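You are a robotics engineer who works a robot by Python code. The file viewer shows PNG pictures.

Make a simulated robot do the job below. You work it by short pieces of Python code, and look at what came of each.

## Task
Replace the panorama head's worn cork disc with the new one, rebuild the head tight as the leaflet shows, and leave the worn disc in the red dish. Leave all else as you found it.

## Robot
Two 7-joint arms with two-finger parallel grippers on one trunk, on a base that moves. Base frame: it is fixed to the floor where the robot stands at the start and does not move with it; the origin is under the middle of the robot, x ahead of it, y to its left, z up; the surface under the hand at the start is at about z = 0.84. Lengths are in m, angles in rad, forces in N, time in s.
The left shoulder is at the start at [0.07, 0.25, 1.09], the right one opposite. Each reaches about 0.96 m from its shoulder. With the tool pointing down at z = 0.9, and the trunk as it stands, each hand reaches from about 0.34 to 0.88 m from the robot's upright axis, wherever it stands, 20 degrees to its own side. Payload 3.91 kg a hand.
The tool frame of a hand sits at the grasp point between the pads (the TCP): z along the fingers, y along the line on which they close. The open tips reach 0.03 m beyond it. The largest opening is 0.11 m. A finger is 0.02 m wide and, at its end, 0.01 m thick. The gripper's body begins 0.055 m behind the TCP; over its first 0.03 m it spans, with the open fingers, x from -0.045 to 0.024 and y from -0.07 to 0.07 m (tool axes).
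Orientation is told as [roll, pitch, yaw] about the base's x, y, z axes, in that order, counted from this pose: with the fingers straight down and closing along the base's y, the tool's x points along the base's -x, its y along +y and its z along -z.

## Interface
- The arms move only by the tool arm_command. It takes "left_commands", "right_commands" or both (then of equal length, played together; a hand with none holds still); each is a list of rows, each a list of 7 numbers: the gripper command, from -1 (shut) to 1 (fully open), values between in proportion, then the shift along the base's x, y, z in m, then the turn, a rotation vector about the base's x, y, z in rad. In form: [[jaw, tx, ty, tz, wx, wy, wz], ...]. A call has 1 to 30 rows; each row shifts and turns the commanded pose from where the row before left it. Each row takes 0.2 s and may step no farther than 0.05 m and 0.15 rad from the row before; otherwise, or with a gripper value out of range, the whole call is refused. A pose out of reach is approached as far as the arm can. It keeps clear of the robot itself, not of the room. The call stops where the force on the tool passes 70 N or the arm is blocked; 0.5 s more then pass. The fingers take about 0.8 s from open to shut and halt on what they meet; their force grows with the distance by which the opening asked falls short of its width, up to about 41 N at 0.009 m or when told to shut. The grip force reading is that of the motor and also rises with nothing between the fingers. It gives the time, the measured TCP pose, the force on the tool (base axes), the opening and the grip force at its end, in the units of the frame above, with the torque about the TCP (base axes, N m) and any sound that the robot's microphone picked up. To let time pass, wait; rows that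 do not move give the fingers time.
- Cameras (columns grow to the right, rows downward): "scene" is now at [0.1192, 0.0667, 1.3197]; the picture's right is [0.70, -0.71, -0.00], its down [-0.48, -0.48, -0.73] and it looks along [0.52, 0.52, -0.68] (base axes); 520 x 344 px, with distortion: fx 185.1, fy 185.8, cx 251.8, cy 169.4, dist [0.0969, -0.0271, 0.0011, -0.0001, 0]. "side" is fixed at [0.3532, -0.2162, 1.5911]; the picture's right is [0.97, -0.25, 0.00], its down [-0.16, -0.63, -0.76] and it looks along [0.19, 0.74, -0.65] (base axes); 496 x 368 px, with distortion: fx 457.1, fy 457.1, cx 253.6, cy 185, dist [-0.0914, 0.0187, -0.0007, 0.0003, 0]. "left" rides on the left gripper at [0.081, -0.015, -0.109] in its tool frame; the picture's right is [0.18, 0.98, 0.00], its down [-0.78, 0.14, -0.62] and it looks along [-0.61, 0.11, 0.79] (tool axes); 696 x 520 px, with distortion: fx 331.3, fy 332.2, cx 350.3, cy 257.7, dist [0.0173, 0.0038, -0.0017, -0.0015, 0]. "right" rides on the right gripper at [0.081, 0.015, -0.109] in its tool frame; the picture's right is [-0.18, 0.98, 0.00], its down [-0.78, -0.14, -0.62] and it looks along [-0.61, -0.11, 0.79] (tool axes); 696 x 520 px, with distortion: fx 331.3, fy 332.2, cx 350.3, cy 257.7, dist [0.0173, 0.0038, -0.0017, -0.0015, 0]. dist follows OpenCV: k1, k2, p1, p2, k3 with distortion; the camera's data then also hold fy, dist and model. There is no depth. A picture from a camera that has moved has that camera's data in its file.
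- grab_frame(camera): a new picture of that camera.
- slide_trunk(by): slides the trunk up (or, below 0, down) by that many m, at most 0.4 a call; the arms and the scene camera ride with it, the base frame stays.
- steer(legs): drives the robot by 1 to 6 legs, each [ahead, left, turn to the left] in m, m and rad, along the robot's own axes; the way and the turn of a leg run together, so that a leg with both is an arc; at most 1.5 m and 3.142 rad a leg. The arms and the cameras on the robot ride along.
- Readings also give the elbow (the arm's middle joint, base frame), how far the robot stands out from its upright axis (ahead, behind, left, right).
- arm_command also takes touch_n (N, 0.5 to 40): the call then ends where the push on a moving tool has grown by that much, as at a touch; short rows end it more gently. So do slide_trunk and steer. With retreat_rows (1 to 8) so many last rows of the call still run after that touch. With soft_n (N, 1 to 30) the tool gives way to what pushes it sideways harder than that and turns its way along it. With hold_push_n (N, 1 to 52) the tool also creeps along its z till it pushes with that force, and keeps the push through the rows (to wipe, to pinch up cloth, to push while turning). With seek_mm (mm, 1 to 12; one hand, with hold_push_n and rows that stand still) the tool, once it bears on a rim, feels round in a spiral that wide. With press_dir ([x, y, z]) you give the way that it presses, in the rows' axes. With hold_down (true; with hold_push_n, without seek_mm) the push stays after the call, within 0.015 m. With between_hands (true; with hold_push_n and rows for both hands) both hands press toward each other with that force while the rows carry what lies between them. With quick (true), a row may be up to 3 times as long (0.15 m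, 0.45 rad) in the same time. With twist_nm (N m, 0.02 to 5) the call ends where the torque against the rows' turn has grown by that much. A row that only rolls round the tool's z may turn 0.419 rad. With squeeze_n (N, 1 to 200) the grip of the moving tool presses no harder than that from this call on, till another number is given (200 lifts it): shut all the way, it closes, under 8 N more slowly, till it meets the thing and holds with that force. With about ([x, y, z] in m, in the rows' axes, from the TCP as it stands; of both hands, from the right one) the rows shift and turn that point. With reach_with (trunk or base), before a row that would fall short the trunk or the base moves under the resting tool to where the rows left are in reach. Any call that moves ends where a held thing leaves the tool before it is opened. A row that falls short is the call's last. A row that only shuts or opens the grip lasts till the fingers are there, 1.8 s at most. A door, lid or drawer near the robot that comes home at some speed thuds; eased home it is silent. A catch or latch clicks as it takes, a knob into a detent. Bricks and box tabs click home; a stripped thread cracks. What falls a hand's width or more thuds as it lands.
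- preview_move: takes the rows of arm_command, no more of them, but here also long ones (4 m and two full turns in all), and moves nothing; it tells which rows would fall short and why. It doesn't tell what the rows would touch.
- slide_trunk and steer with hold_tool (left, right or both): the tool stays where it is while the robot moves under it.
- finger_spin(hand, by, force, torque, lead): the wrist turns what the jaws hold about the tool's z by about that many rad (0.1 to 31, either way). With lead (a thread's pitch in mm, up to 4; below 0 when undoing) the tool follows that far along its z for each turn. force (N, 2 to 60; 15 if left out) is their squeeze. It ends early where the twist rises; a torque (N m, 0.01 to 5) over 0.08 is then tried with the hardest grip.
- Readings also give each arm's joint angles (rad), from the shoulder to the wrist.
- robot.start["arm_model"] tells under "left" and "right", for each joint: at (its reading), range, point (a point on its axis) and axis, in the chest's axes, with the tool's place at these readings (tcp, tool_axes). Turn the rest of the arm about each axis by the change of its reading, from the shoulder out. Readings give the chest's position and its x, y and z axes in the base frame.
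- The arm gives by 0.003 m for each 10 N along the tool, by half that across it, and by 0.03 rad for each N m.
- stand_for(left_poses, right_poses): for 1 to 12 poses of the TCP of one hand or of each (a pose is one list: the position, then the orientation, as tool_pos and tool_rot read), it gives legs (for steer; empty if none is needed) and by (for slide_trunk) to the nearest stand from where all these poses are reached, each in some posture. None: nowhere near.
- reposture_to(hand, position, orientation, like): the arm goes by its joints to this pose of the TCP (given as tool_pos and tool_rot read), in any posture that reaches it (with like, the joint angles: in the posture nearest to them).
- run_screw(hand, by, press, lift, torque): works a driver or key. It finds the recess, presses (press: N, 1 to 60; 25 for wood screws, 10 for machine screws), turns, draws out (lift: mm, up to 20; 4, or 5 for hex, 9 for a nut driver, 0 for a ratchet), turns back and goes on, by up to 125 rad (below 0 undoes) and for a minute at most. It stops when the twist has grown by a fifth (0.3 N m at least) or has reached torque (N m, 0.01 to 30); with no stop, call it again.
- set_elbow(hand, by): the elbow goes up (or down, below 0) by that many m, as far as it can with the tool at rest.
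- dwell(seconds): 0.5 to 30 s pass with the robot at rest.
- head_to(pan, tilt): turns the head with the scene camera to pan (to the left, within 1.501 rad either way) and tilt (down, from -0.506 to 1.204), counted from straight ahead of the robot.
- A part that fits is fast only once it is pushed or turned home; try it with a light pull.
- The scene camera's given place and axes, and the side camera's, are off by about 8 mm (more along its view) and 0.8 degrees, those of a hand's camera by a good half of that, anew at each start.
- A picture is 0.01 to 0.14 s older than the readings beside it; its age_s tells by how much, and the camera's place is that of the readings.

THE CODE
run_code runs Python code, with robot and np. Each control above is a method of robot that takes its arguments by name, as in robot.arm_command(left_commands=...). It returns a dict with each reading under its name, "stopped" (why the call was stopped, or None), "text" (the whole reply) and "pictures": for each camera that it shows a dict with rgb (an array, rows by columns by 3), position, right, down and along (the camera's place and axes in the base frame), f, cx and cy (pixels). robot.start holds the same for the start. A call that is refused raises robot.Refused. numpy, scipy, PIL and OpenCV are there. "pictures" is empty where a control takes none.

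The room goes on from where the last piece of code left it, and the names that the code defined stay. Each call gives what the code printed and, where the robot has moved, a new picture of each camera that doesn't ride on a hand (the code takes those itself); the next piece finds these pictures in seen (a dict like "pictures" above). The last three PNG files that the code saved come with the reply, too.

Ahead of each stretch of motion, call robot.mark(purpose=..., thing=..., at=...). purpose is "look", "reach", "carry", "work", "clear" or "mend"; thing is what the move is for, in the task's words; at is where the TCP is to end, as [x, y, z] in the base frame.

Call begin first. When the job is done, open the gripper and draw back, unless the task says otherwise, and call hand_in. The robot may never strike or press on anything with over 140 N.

Request:
begin()

```text
The code runs in /workdir/runs/start0.
time: 0.0
left_tool_pos: [0.41, 0.5438, 1.0895]
left_tool_rot: [-0.002, 0.002, -0.001]
left_force: [0.2, 0.7, 0.0]
left_wrist_torque: [-0.02, 0.02, 0.02]
left_grip_width: 0.1098
left_gripper_force: 0.0
left_joint angles: [0.106, 1.653, 0.353, 1.892, 1.806, -1.974, 0.379]
left_elbow: [0.0855, 0.6464, 1.1326]
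right_tool_pos: [0.5749, 0.0576, 1.0745]
right_tool_rot: [-0.001, 0.001, 0.0]
right_force: [0.0, 0.8, 0.2]
right_wrist_torque: [-0.02, 0.03, -0.02]
right_grip_width: 0.1098
right_gripper_force: 0.0
right_joint angles: [1.681, 0.112, -1.248, 1.407, -1.515, 1.916, -1.819]
right_elbow: [0.4655, -0.2749, 1.1407]
trunk travel left (down, up): [-0.525, 0.415]
robot x, y, heading: [-0.0011, -0.0007, 0.0]
stands out: [0.623, 0.29, 0.72, 0.349]
chest position: [0.0024, 0.0026, 1.0895]
chest axes: [[1.0, 0.0, -0.0033], [0.0, 1.0, -0.0021], [0.0033, 0.0021, 1.0]]
head pan, tilt: [0.778, 0.742]
at 0 s; pictures: scene, side
```

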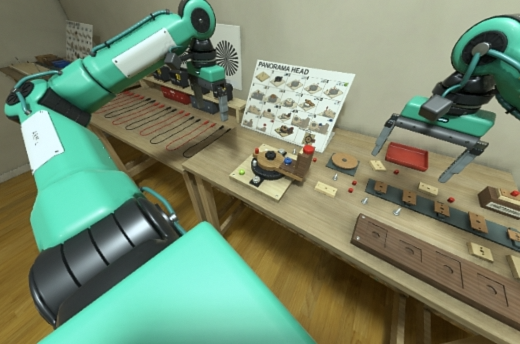

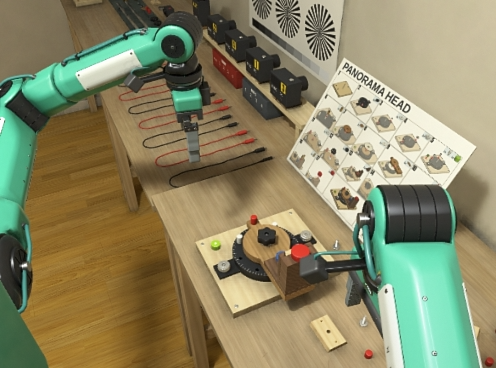

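```python
import numpy as np, cv2
from PIL import Image
print(robot.start.keys())
print({k:v for k,v in robot.start.items() if k not in ('pictures','text')})
def save(p,name,scale=2):
    im=Image.fromarray(p['rgb'] if isinstance(p,dict) else p)
    im=im.resize((int(im.width*scale),int(im.height*scale)),Image.LANCZOS); im.save(name)
P={}
for c in ['left','right','scene','side']:
    r=robot.grab_frame(camera=c)
    P[c]=r['pictures'][c]
    print(c,{k:v for k,v in P[c].items() if k!='rgb'})
save(P['scene'],'scene.png',3)
save(P['left'],'left.png',2)
save(P['right'],'right.png',2)
```

```text
dict_keys(['stopped', 'text', 'time', 'left_tool_pos', 'left_tool_rot', 'left_force', 'left_wrist_torque', 'left_grip_width', 'left_gripper_force', 'left_joint angles', 'left_elbow', 'right_tool_pos', 'right_tool_rot', 'right_force', 'right_wrist_torque', 'right_grip_width', 'right_gripper_force', 'right_joint angles', 'right_elbow', 'trunk travel left (down, up)', 'robot x, y, heading', 'stands out', 'chest position', 'chest axes', 'head pan, tilt', 'pictures', 'arm_model'])
{'stopped': None, 'time': 0.0, 'left_tool_pos': [0.41, 0.5438, 1.0895], 'left_tool_rot': [-0.002, 0.002, -0.001], 'left_force': [0.2, 0.7, 0.0], 'left_wrist_torque': [-0.02, 0.02, 0.02], 'left_grip_width': 0.1098, 'left_gripper_force': 0.0, 'left_joint angles': [0.106, 1.653, 0.353, 1.892, 1.806, -1.974, 0.379], 'left_elbow': [0.0855, 0.6464, 1.1326], 'right_tool_pos': [0.5749, 0.0576, 1.0745], 'right_tool_rot': [-0.001, 0.001, 0.0], 'right_force': [0.0, 0.8, 0.2], 'right_wrist_torque': [-0.02, 0.03, -0.02], 'right_grip_width': 0.1098, 'right_gripper_force': 0.0, 'right_joint angles': [1.681, 0.112, -1.248, 1.407, -1.515, 1.916, -1.819], 'right_elbow': [0.4655, -0.2749, 1.1407], 'trunk travel left (down, up)':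 [-0.525, 0.415], 'robot x, y, heading': [-0.0011, -0.0007, 0.0], 'stands out': [0.623, 0.29, 0.72, 0.349], 'chest position': [0.0024, 0.0026, 1.0895], 'chest axes': [[1.0, 0.0, -0.0033], [0.0, 1.0, -0.0021], [0.0033, 0.0021, 1.0]], 'head pan, tilt': [0.778, 0.742], 'arm_model': {'left': {'at': [0.10629, 1.6523, 0.35308, 1.89159, 1.80659, -1.97397, 0.37891], 'range': [[-1.15192, 2.96706], [-0.40143, 2.56563], [-2.56563, 2.56563], [0.03491, 2.51327], [-2.86234, 2.86234], [-2.00713, 2.00713], [-3.00197, 3.00197]], 'point': [[0.0664, 0.1721, 0.0009], [0.0664, 0.2477, 0.0011], [0.0653, 0.3673, 0.011], [0.0807, 0.6457, 0.0432], [0.1871, 0.624, 0.0945], [0.4015, 0.538, 0.1942], [0.4018, 0.5381, 0.1392]], 'axis': [[0.0, -1.0, -0.0021], [0.994, -0.0002, 0.1094], [0.0089, -0.9965, -0.0831], [0.4459, 0.0783, -0.8916], [-0.8522, 0.3418, -0.3962], [-0.3703, -0.9289, -0.0049], [-0.0058, -0.0029, 1.0]], 'slides': [False, False, False, False, False, False, False], 'tcp': [0.4026, 0.5385, 0.0042], 'tool_axes': [[-1.0, 0.0006, -0.0058], [0.0005, 1.0, 0.003], [0.0058, 0.0029, -1.0]]}, 'right': {'at': [1.68058, 0.11135, -1.24721, 1.40708, -1.51529, 1.91707, -1.81846], 'range': [[-1.15192, 2.96706], [-0.40143, 2.56563], [-2.56563, 2.56563], [0.03491, 2.51327], [-2.86234, 2.86234], [-2.00713, 2.00713], [-3.00197, 3.00197]], 'point': [[0.0664, -0.1767, 0.0002], [0.0664, -0.2523, 0.0], [0.1849, -0.2656, 0.0135], [0.4627, -0.278, 0.0514], [0.5091, -0.1754, 0.0932], [0.5666, 0.0537, 0.1797], [0.5669, 0.0539, 0.1247]], 'axis': [[0.0, -1.0, -0.0021], [0.1129, 0.0021, -0.9936], [0.9875, -0.1113, 0.112], [-0.1422, -0.3179, 0.9374], [0.2287, 0.9108, 0.3436], [-0.9695, 0.2452, -0.0047], [0.0056, 0.0031, -1.0]], 'slides': [False, False, False, False, False, False, False], 'tcp': [0.5677, 0.0543, -0.0103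], 'tool_axes': [[-1.0, 0.0001, -0.0056], [0.0, 1.0, 0.0031], [0.0056, 0.0031, -1.0]]}}}
left {'position': array([0.3301, 0.5286, 1.1964]), 'right': array([-1.770e-01,  9.842e-01, -7.000e-04]), 'down': array([0.7766, 0.1401, 0.6141]), 'along': array([ 0.6045,  0.1081, -0.7892]), 'f': 331.3, 'cx': 350.3, 'cy': 257.7, 'fy': 332.2, 'dist': array([ 0.0173,  0.0038, -0.0017, -0.0015,  0.    ]), 'model': 'radial', 'age_s': 0.04}
right {'position': array([0.4937, 0.0733, 1.1841]), 'right': array([ 0.1785,  0.984 , -0.001 ]), 'down': array([ 0.7759, -0.1401,  0.615 ]), 'along': array([ 0.605 , -0.1106, -0.7885]), 'f': 331.3, 'cx': 350.3, 'cy': 257.7, 'fy': 332.2, 'dist': array([ 0.0173,  0.0038, -0.0017, -0.0015,  0.    ]), 'model': 'radial', 'age_s': 0.053}
scene {'position': array([0.1192, 0.0667, 1.3197]), 'right': array([ 0.7022, -0.712 , -0.0008]), 'down': array([-0.4835, -0.476 , -0.7346]), 'along': array([ 0.5226,  0.5162, -0.6785]), 'f': 185.1, 'cx': 251.8, 'cy': 169.4, 'fy': 185.8, 'dist': array([ 0.0969, -0.0271,  0.0011, -0.0001,  0.    ]), 'model': 'radial', 'age_s': 0.043}
side {'position': array([ 0.3532, -0.2162,  1.5911]), 'right': array([ 0.9691, -0.2466,  0.    ]), 'down': array([-0.1596, -0.6272, -0.7624]), 'along': array([ 0.188 ,  0.7388, -0.6471]), 'f': 457.1, 'cx': 253.6, 'cy': 185.0, 'fy': 457.1, 'dist': array([-0.0914,  0.0187, -0.0007,  0.0003,  0.    ]), 'model': 'radial', 'age_s': 0.063}
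at 0 s; pictures: scene.png, left.png, right.png
```

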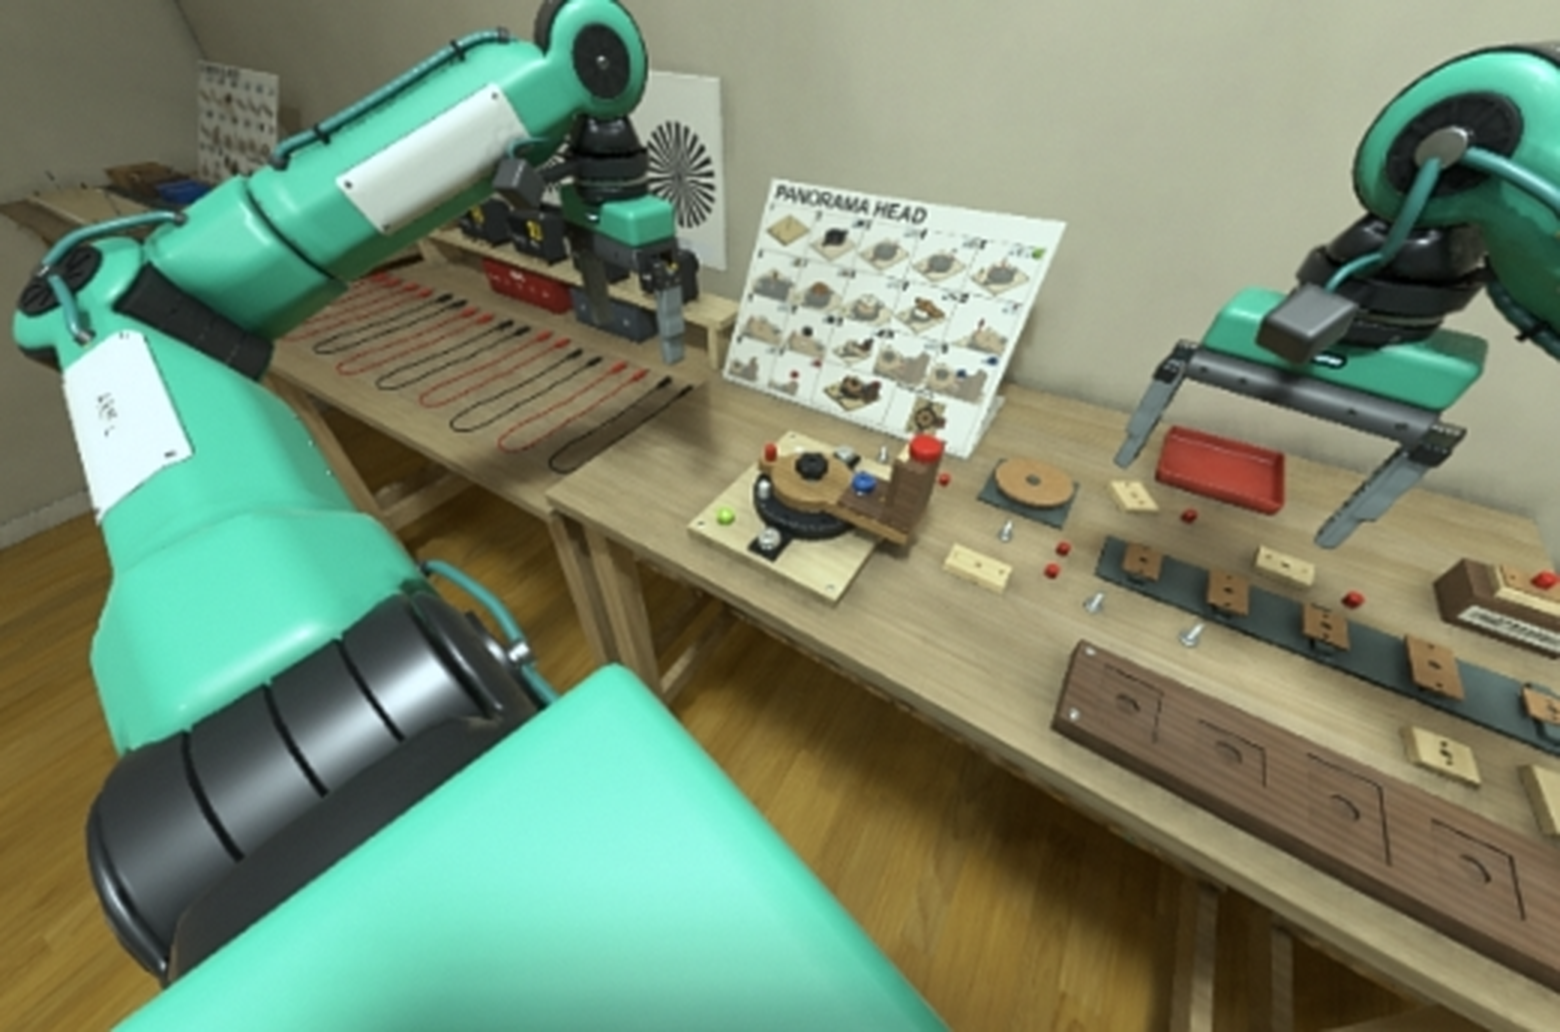

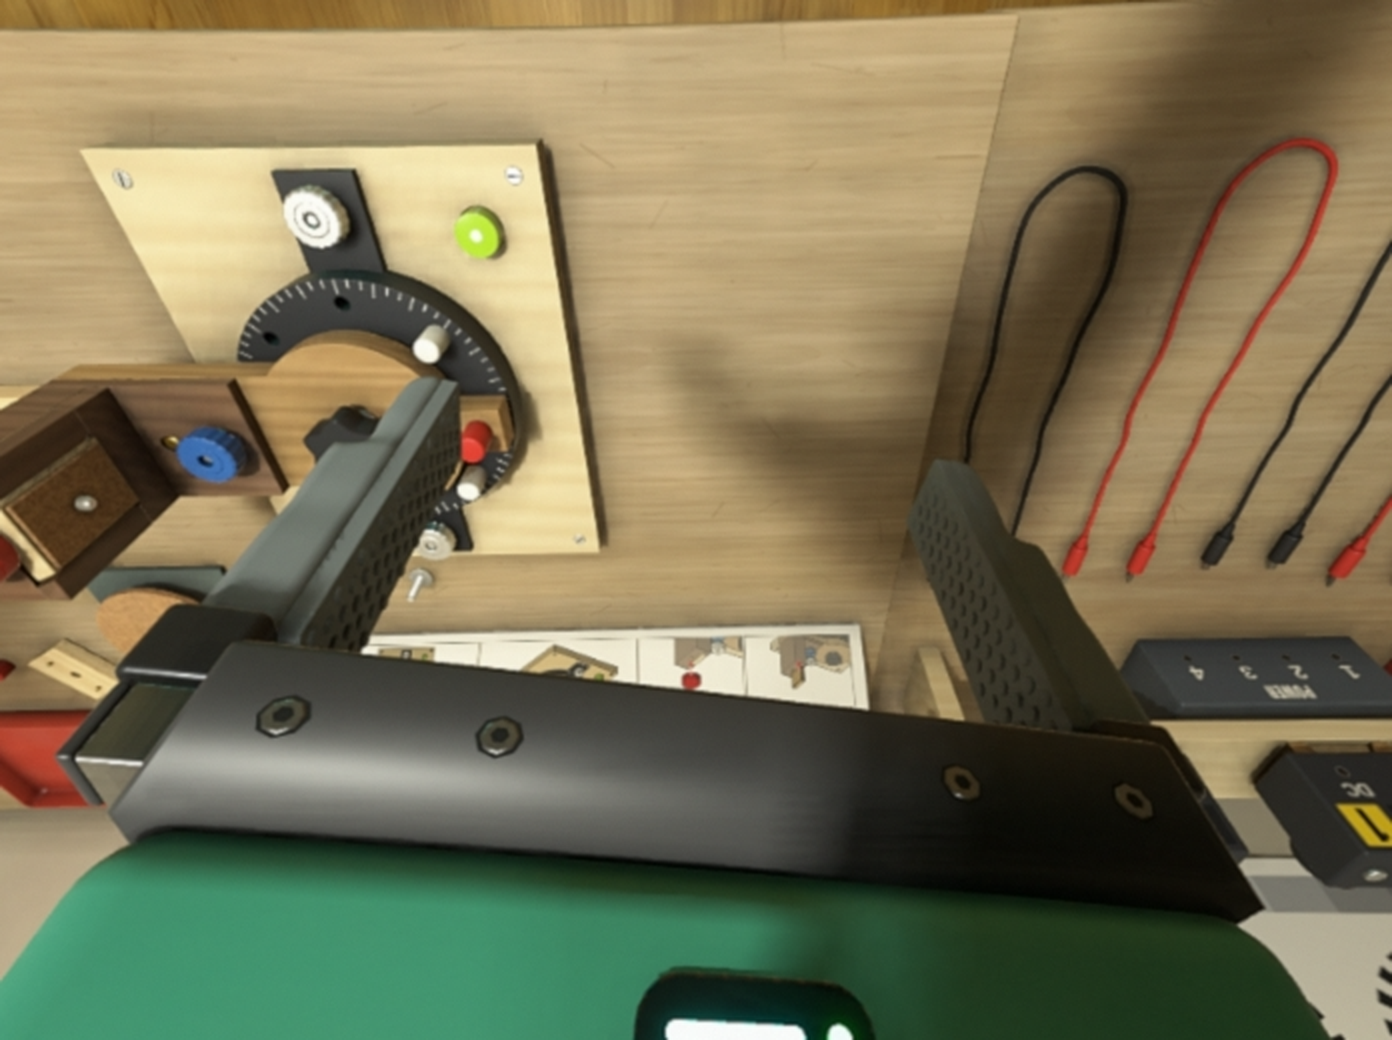

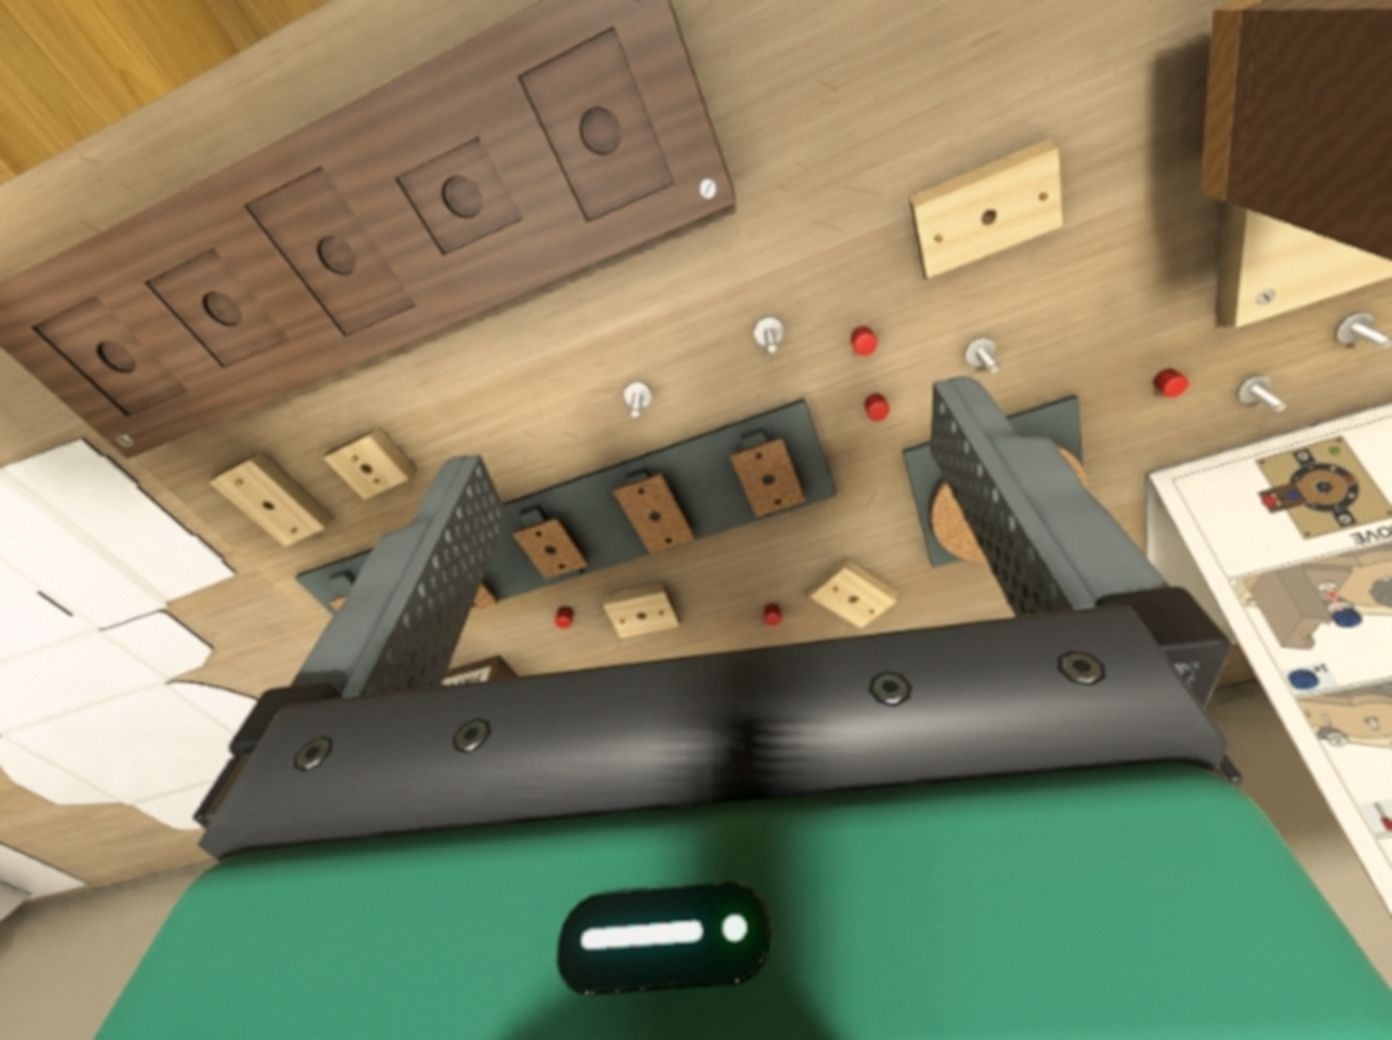

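```python
def avg(c,n=6):
    fr=[robot.grab_frame(camera=c)['pictures'][c] for _ in range(n)]
    p=dict(fr[-1]); p['rgb']=np.mean([f['rgb'].astype(float) for f in fr],0).round().astype(np.uint8); return p
def crop(p,box,name,scale=6,rot=False):
    im=Image.fromarray(p['rgb'] if isinstance(p,dict) else p).crop(box)
    im=im.resize((int(im.width*scale),int(im.height*scale)),Image.BICUBIC)
    if rot: im=im.rotate(180)
    im.save(name)
S0=avg('side'); C0=avg('scene')
crop(S0,(280,50,490,240),'a.png',7)
crop(S0,(185,190,385,368),'b.png',7)
crop(C0,(235,55,365,160),'c.png',11)
```

```text
at 0 s; pictures: a.png, b.png, c.png
```

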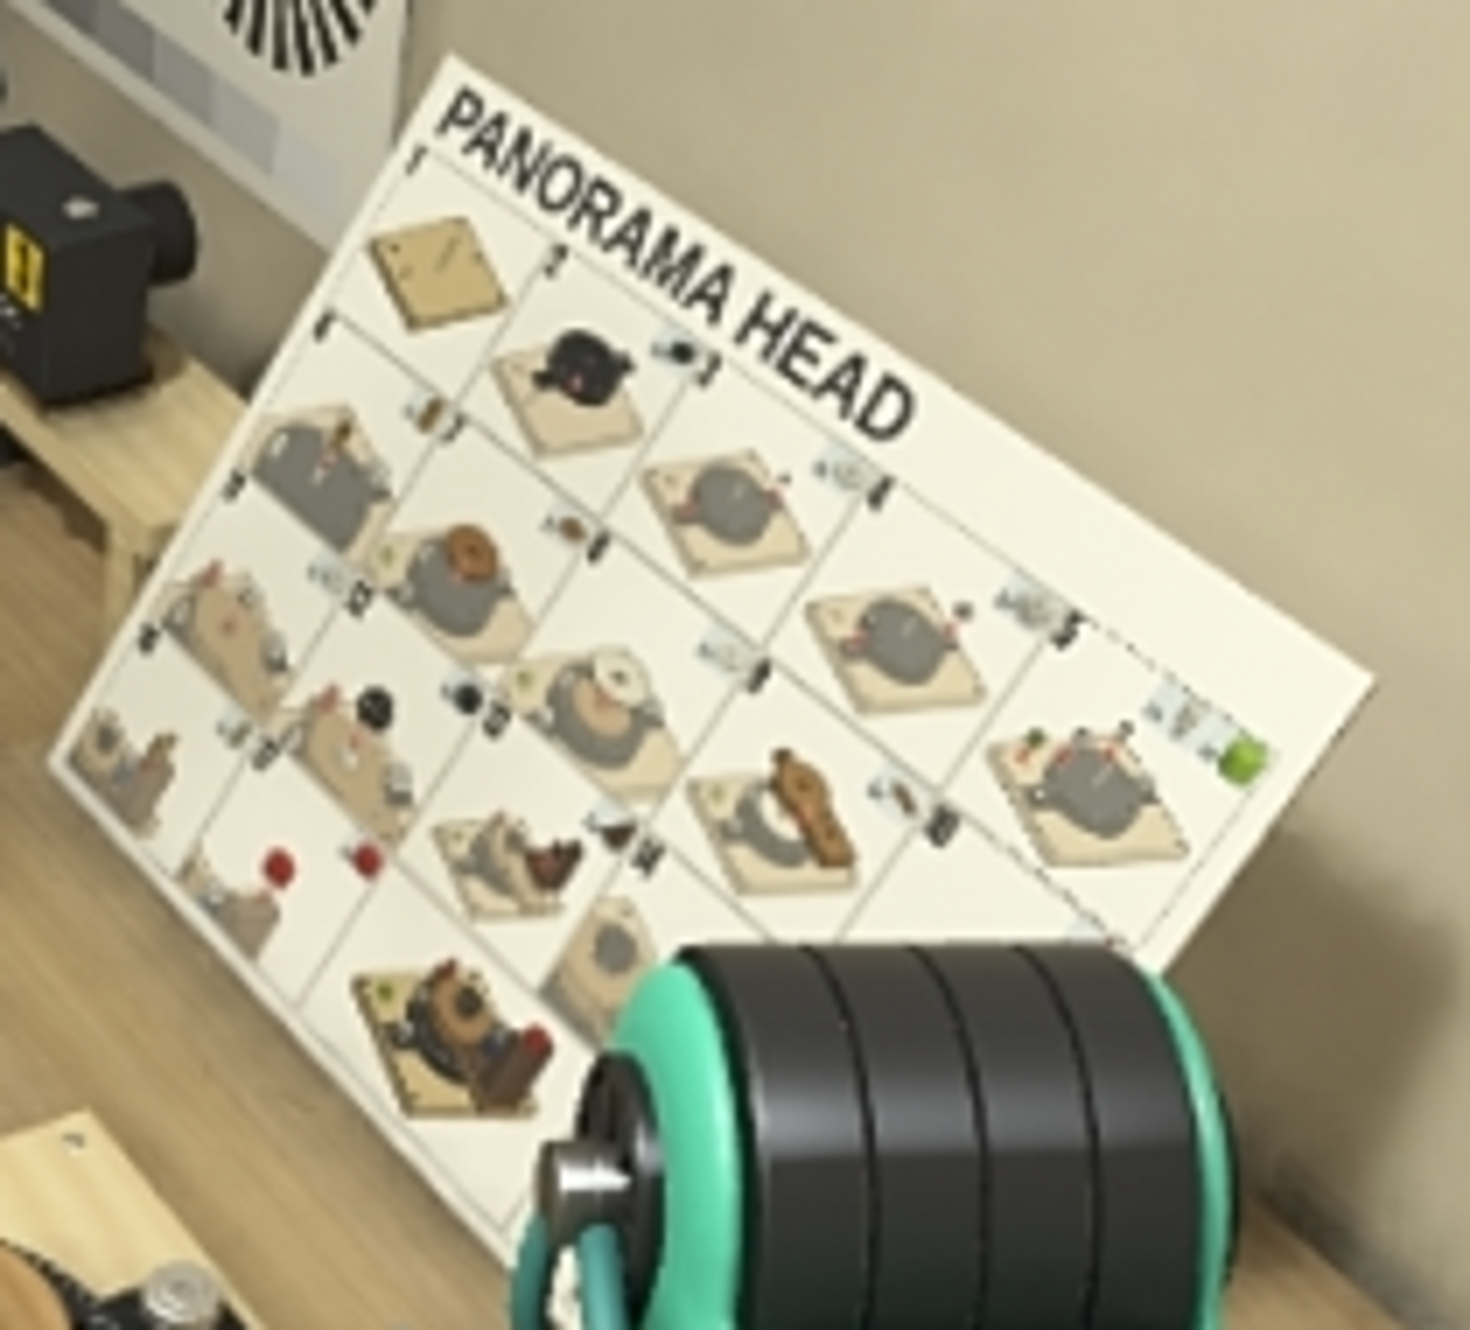

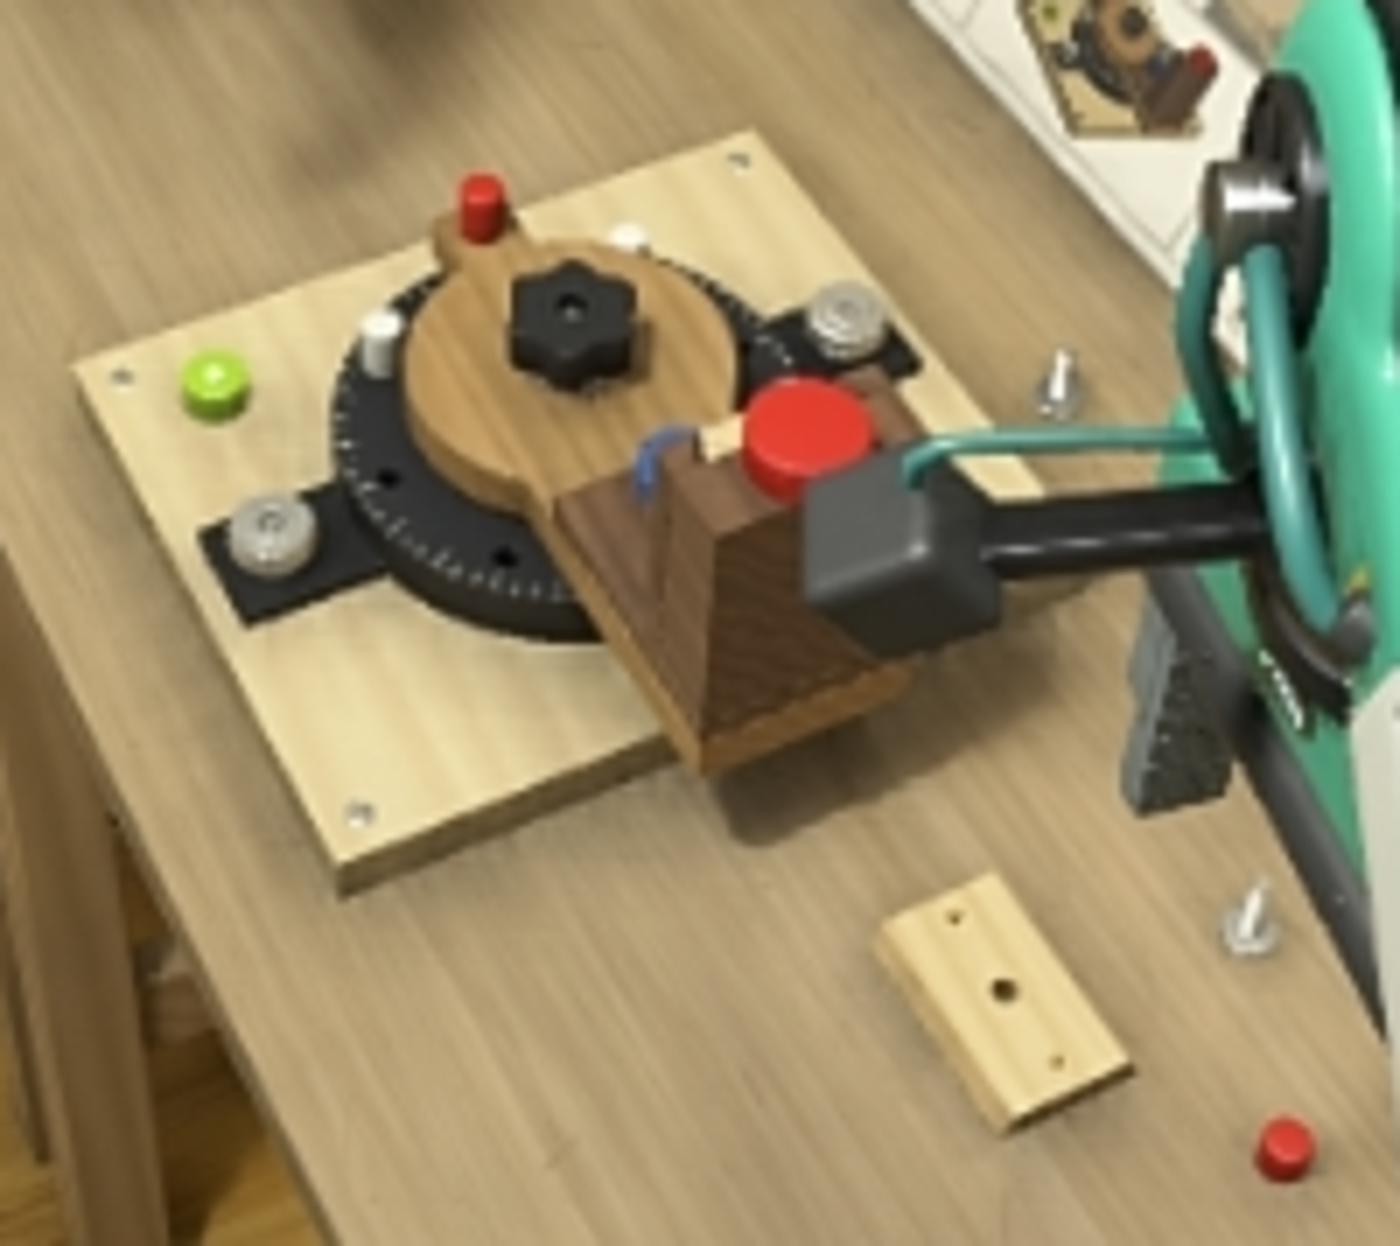

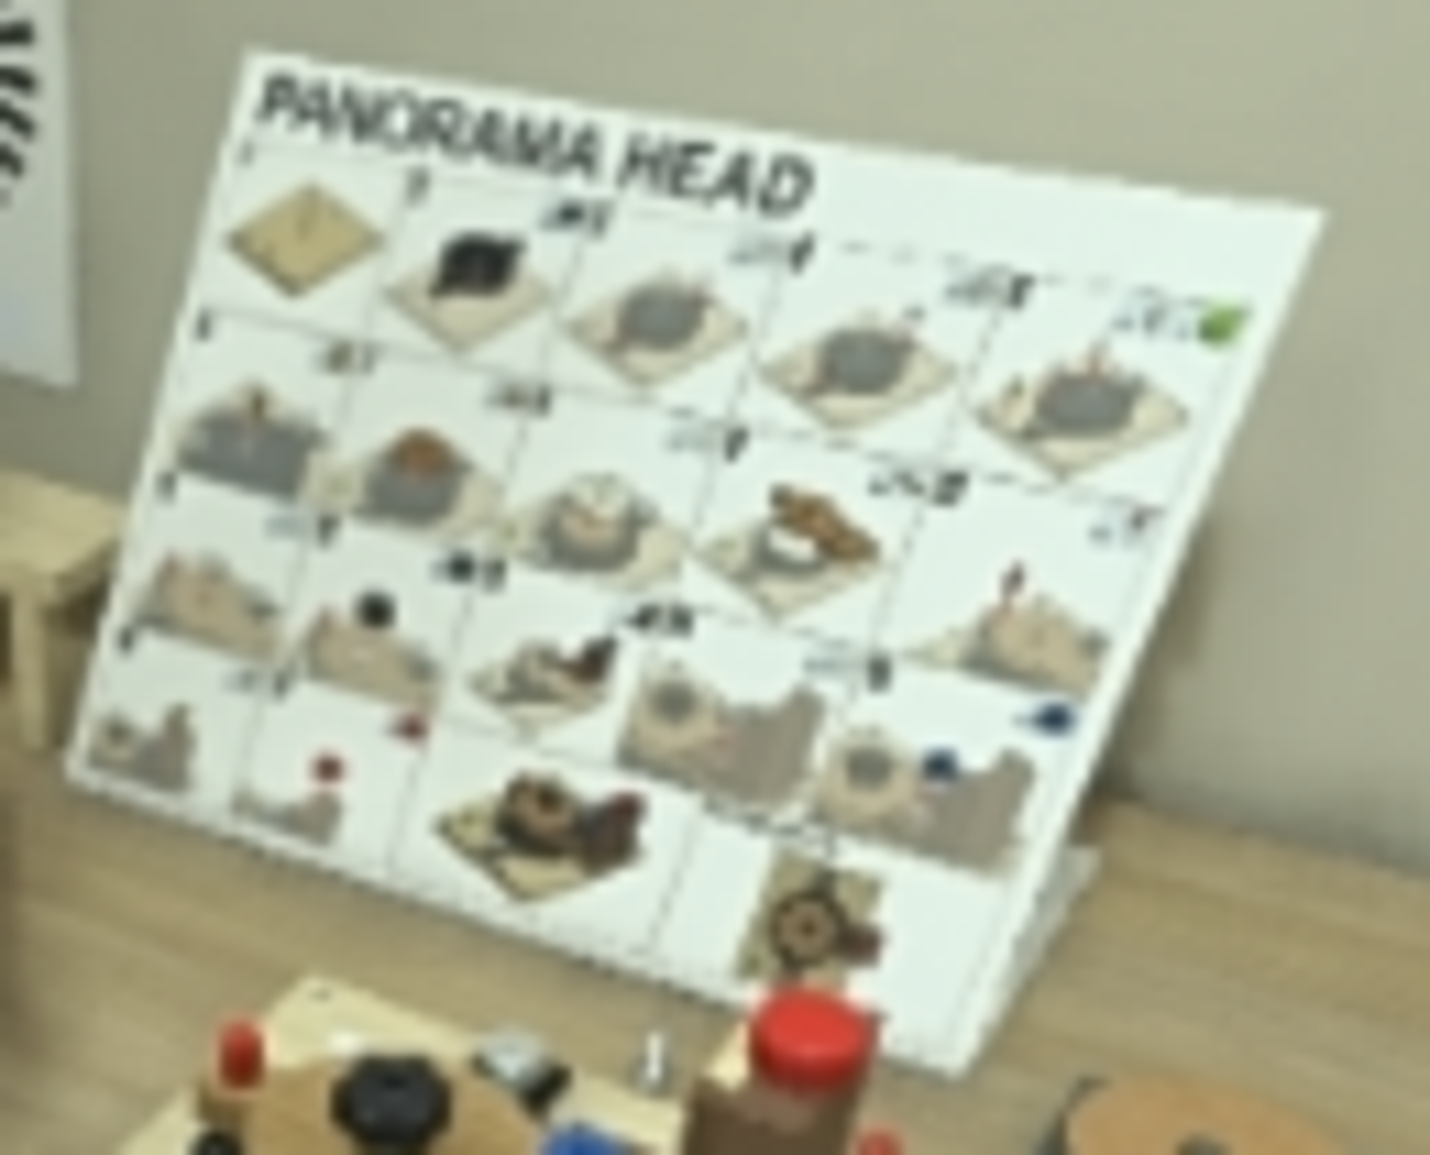

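```python
from scipy.spatial.transform import Rotation as Rot
def K(p): return np.array([[p['f'],0,p['cx']],[0,p.get('fy',p['f']),p['cy']],[0,0,1.]])
def RC(p): return np.array([p['right'],p['down'],p['along']],float)
def ray(p,uv):
    n=cv2.undistortPoints(np.array([[uv]],float),K(p),np.array(p['dist'],float))[0,0]
    d=RC(p).T@np.array([n[0],n[1],1.]); return d/np.linalg.norm(d)
def onz(p,uv,z):
    d=ray(p,uv); o=np.array(p['position'],float); return o+d*(z-o[2])/d[2]
def proj(p,X):
    X=np.atleast_2d(np.array(X,float)); c=(X-np.array(p['position']))@RC(p).T
    return cv2.projectPoints(c,np.zeros(3),np.zeros(3),K(p),np.array(p['dist'],float))[0][:,0]
def tri(*obs):
    A=np.zeros((3,3));b=np.zeros(3)
    for p,uv in obs:
        d=ray(p,uv);M=np.eye(3)-np.outer(d,d);A+=M;b+=M@np.array(p['position'])
    X=np.linalg.solve(A,b)
    return X.round(4),[ (proj(p,X)[0]-np.array(uv)).round(1) for p,uv in obs]
np.set_printoptions(suppress=True,precision=4,linewidth=160)
L0=avg('left');R0=avg('right')
def sa(x,y): return (280+x/7-.5,50+y/7-.5)
def sb(x,y): return (185+x/7-.5,190+y/7-.5)
def sc(x,y): return (235+x/11-.5,55+y/11-.5)
def h2(x,y): return (x/2-.5,y/2-.5)
def s3(x,y): return (x/3-.5,y/3-.5)
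print('leaf TL',tri((S0,sa(450,55)),(C0,sc(245,47))))
print('leaf TR',tri((S0,sa(1375,678)),(C0,sc(1327,212))))
print('leaf BL',tri((S0,sa(50,765)),(C0,sc(68,772)),(L0,h2(860,625))))
print('leaf BR',tri((R0,h2(1148,475)),(C0,sc(960,1078))))
print('green',tri((S0,sb(215,376)),(L0,h2(476,236)),(C0,s3(726,514))))
print('red pin',tri((S0,sb(482,188)),(L0,h2(472,451)),(C0,s3(770,448))))
print('screw FL',tri((S0,sb(122,376)),(L0,h2(514,175))))
print('screw FR',tri((S0,sb(359,812)),(L0,h2(122,179)),(C0,s3(830,587))))
print('screw BL',tri((S0,sb(739,160)),(L0,h2(579,539))))
print('nut F',tri((S0,sb(272,524)),(L0,h2(311,219))))
print('knob',tri((S0,sb(573,305)),(C0,s3(812,461))))
print('redknob',tri((S0,sb(808,425)),(C0,s3(926,445))))
print('blue',tri((L0,h2(207,459)),(C0,s3(864,480))))
print('plate',tri((S0,sb(1004,990)),(R0,h2(989,217))))
print('red thing',tri((S0,sb(1286,1138)),(R0,h2(865,343))))
for n,uv in dict(newdisc=(1034,480),dish=(1220,470)).items(): print(n,onz(C0,s3(*uv),0.85))
crop(L0,(0,50,330,320),'a.png',4.5,True)
crop(C0,(220,130,440,220),'b.png',7)
crop(R0,(400,130,696,330),'c.png',5,True)
```

```text
leaf TL (array([0.8262, 0.7381, 1.1074]), [array([1. , 2.8]), array([-0.9, -1.6])])
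leaf TR (array([0.9182, 0.3323, 1.1042]), [array([0.8, 4.5]), array([-0.8, -2.3])])
leaf BL (array([0.6854, 0.7148, 0.8429]), [array([1.1, 1.6]), array([-1.3, -0.7]), array([-1.5,  0.5])])
leaf BR (array([0.7724, 0.3006, 0.8399]), [array([-3.4, -1.6]), array([-0.3, -0.9])])
green (array([0.4374, 0.4386, 0.867 ]), [array([0.8, 2. ]), array([-1.1,  0.3]), array([-1.1, -1. ])])
red pin (array([0.5233, 0.4474, 0.9166]), [array([0.8, 2.4]), array([-0.4, -1. ]), array([-0.8, -1.4])])
screw FL (array([0.4092, 0.4561, 0.862 ]), [array([-0.2,  0.1]), array([0. , 0.6])])
screw FR (array([0.4449, 0.2813, 0.859 ]), [array([-0. ,  1.9]), array([-0.3, -0.1]), array([-0.5, -1. ])])
screw BL (array([0.6207, 0.4991, 0.8624]), [array([-0.4,  0.6]), array([0.2, 1.2])])
nut F (array([0.4398, 0.372 , 0.8805]), [array([-0.4,  0.2]), array([0.2, 1. ])])
knob (array([0.5338, 0.3885, 0.9225]), [array([0.2, 2.7]), array([-0.7, -1.4])])
redknob (array([0.5591, 0.269 , 0.9937]), [array([0.1, 3.6]), array([-0.8, -1.9])])
blue (array([0.5503, 0.3213, 0.9179]), [array([ 0.4, -1.2]), array([ 0.2, -0.3])])
plate (array([0.5935, 0.1856, 0.8666]), [array([ 0.2, -0. ]), array([ 0. , -0.4])])
red thing (array([0.6479, 0.1311, 0.859 ]), [array([-0.4,  0.3]), array([0.3, 0.9])])
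newdisc [0.7727 0.2085 0.85  ]
dish [0.9508 0.0543 0.85  ]
at 0 s; pictures: a.png, b.png, c.png
```

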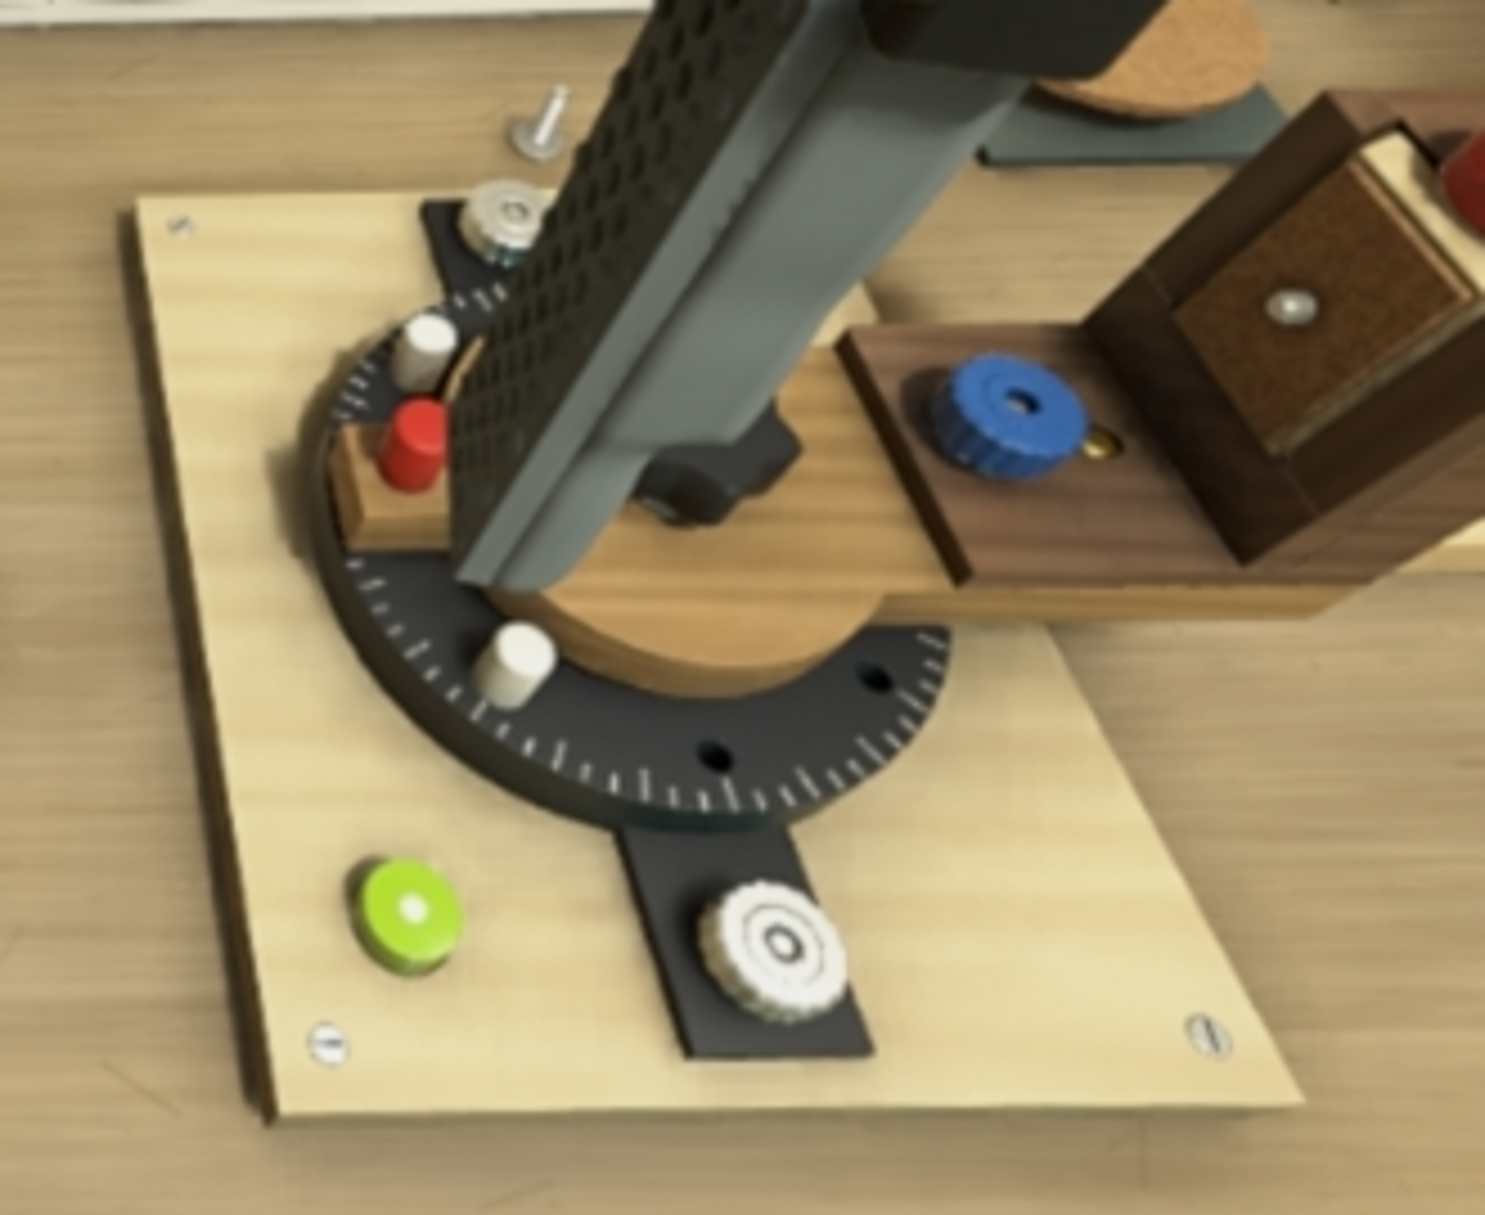

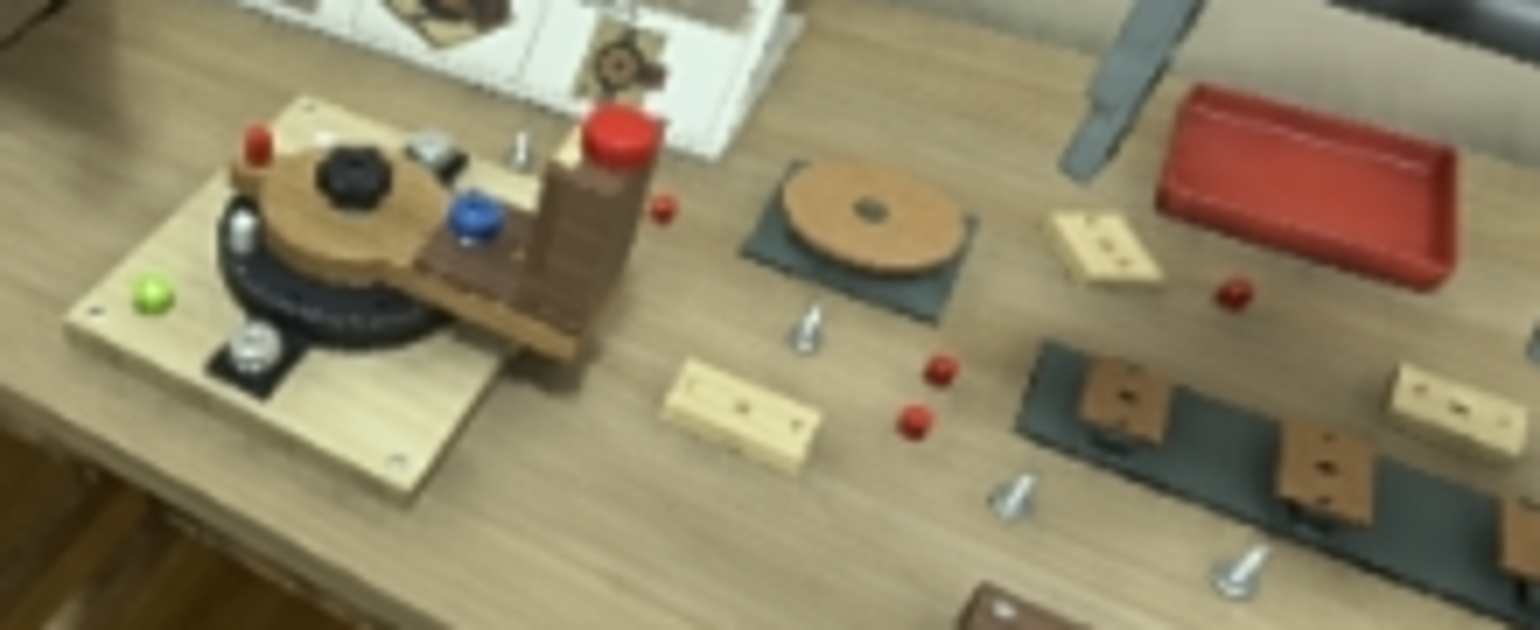

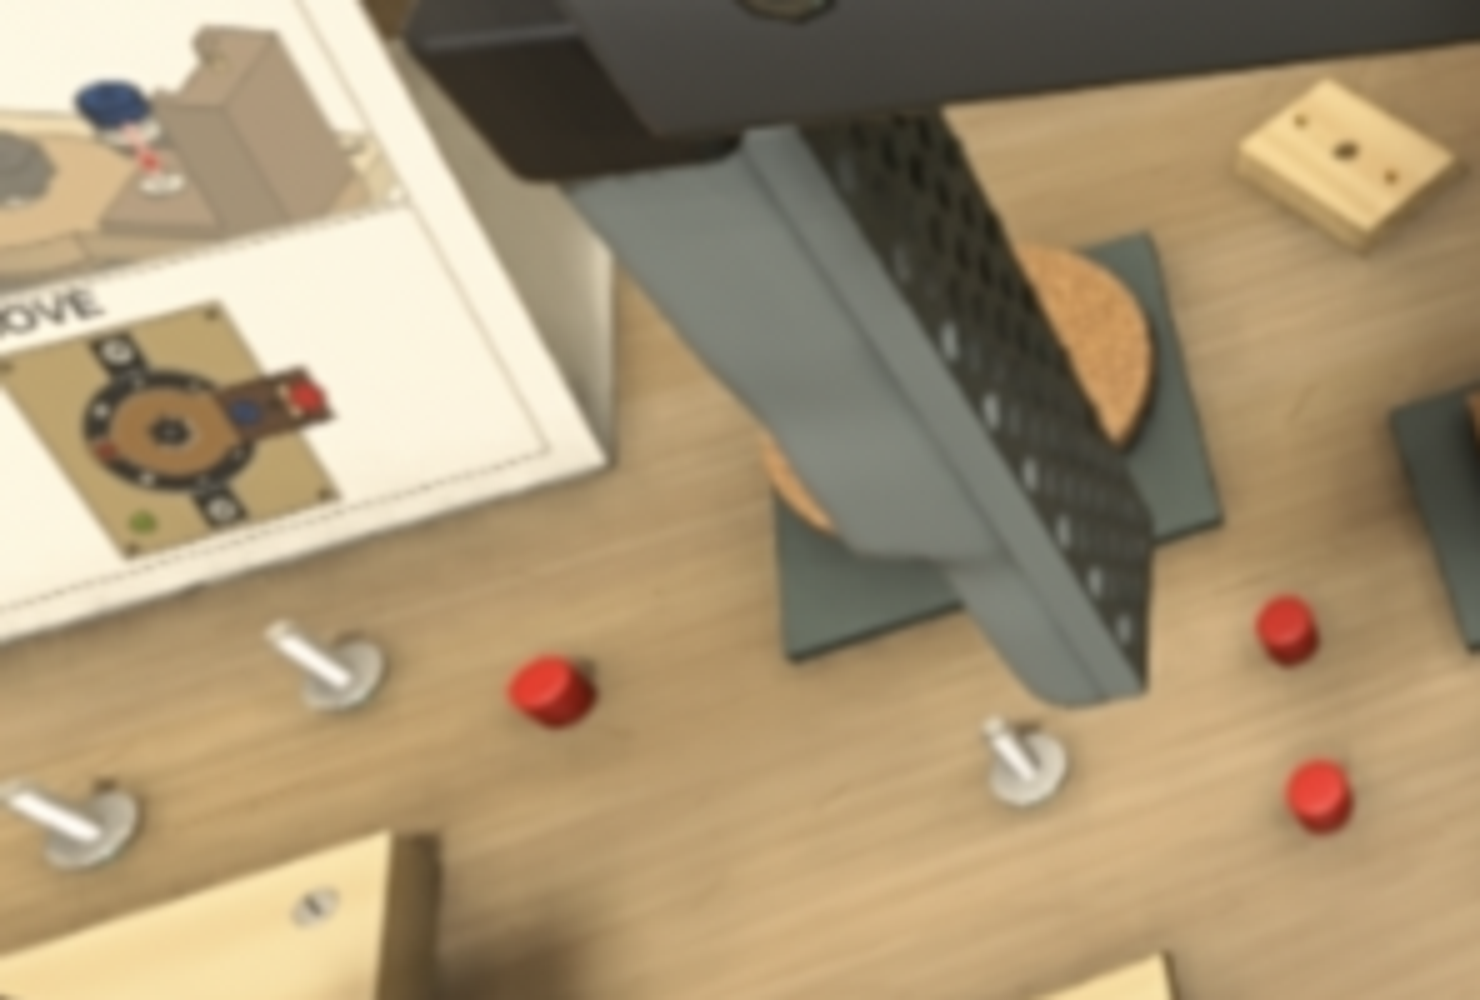

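```python
R00=np.diag([-1.,1,-1])
def Rm(rpy): return Rot.from_euler('xyz',rpy).as_matrix()@R00
def rpy_of(R): return Rot.from_matrix(R@R00).as_euler('xyz')
last=robot.grab_frame(camera='left')
print(last.keys())
st=dict(robot.start)
def upd(r):
    for k,v in r.items():
        if k not in('pictures',): st[k]=v
    return r
def pose(h): return np.array(st[h+'_tool_pos'],float),Rm(st[h+'_tool_rot'])
# camera in tool frame
CT={}
for h,p in (('left',L0),('right',R0)):
    t,R=pose(h); CT[h]=(R.T@(p['position']-t), RC(p)@R)
    print(h,CT[h])
def vcam(h,t,R):
    p=dict(L0); p['position']=t+R@CT[h][0]; M=CT[h][1]@R.T
    p['right'],p['down'],p['along']=M; return p
BL=np.array([0.6854,0.7148,0.8429]);BR=np.array([0.7724,0.3006,0.8399]);TL=np.array([0.8262,0.7381,1.1074]);TR=np.array([0.9182,0.3323,1.1042])
def leaf(u,v): return (BL*(1-u)+BR*u)*(1-v)+(TL*(1-u)+TR*u)*v
def prev(t,rpy):
    p=vcam('left',np.array(t),Rm(rpy)); im=L0['rgb'].copy()
    for u in np.linspace(0.02,.98,6): cv2.polylines(im,[proj(p,[leaf(u,.02),leaf(u,.88)]).astype(np.int32)],False,(255,0,0),1)
    for v in np.linspace(0.02,.88,5): cv2.polylines(im,[proj(p,[leaf(0.02,v),leaf(.98,v)]).astype(np.int32)],False,(255,0,0),1)
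    return im
def tool_from_cam(h,cpos,yaw,elev):
    al=np.array([np.cos(yaw)*np.cos(elev),np.sin(yaw)*np.cos(elev),np.sin(elev)])
    ri=np.array([-np.sin(yaw),np.cos(yaw),0]); dn=np.cross(al,ri)
    R=np.array([ri,dn,al]).T@CT[h][1]
    U,_,V=np.linalg.svd(R);R=U@V
    return np.array(cpos)-R@CT[h][0],rpy_of(R)
ims=[]
for cp,el in (((0.53,0.47,1.14),-0.22),((0.56,0.48,1.14),-0.2),((0.54,0.475,1.17),-0.3),((0.57,0.48,1.12),-0.1)):
    t,r=tool_from_cam('left',cp,0.2,el);print(t,r);ims.append(prev(t,r))
Image.fromarray(np.vstack([np.hstack(ims[:2]),np.hstack(ims[2:])])).save('a.png')
```

```text
dict_keys(['stopped', 'text', 'taken', 'pictures'])
left (array([ 0.0801, -0.0155, -0.1067]), array([[ 0.178 ,  0.984 , -0.0009],
       [-0.7752,  0.1396, -0.6159],
       [-0.606 ,  0.1103,  0.7878]]))
right (array([ 0.0813,  0.0156, -0.1095]), array([[-0.1785,  0.984 , -0.0002],
       [-0.7753, -0.1407, -0.6156],
       [-0.6058, -0.1098,  0.788 ]]))
[0.658  0.4969 1.1093] [ 0.1442 -0.6743 -0.0299]
[0.6885 0.507  1.1119] [ 0.1501 -0.6938 -0.0336]
[0.6652 0.5013 1.1289] [ 0.1222 -0.5963 -0.0168]
[0.7007 0.5074 1.1051] [ 0.183  -0.7908 -0.0558]
at 0 s; pictures: a.png
```

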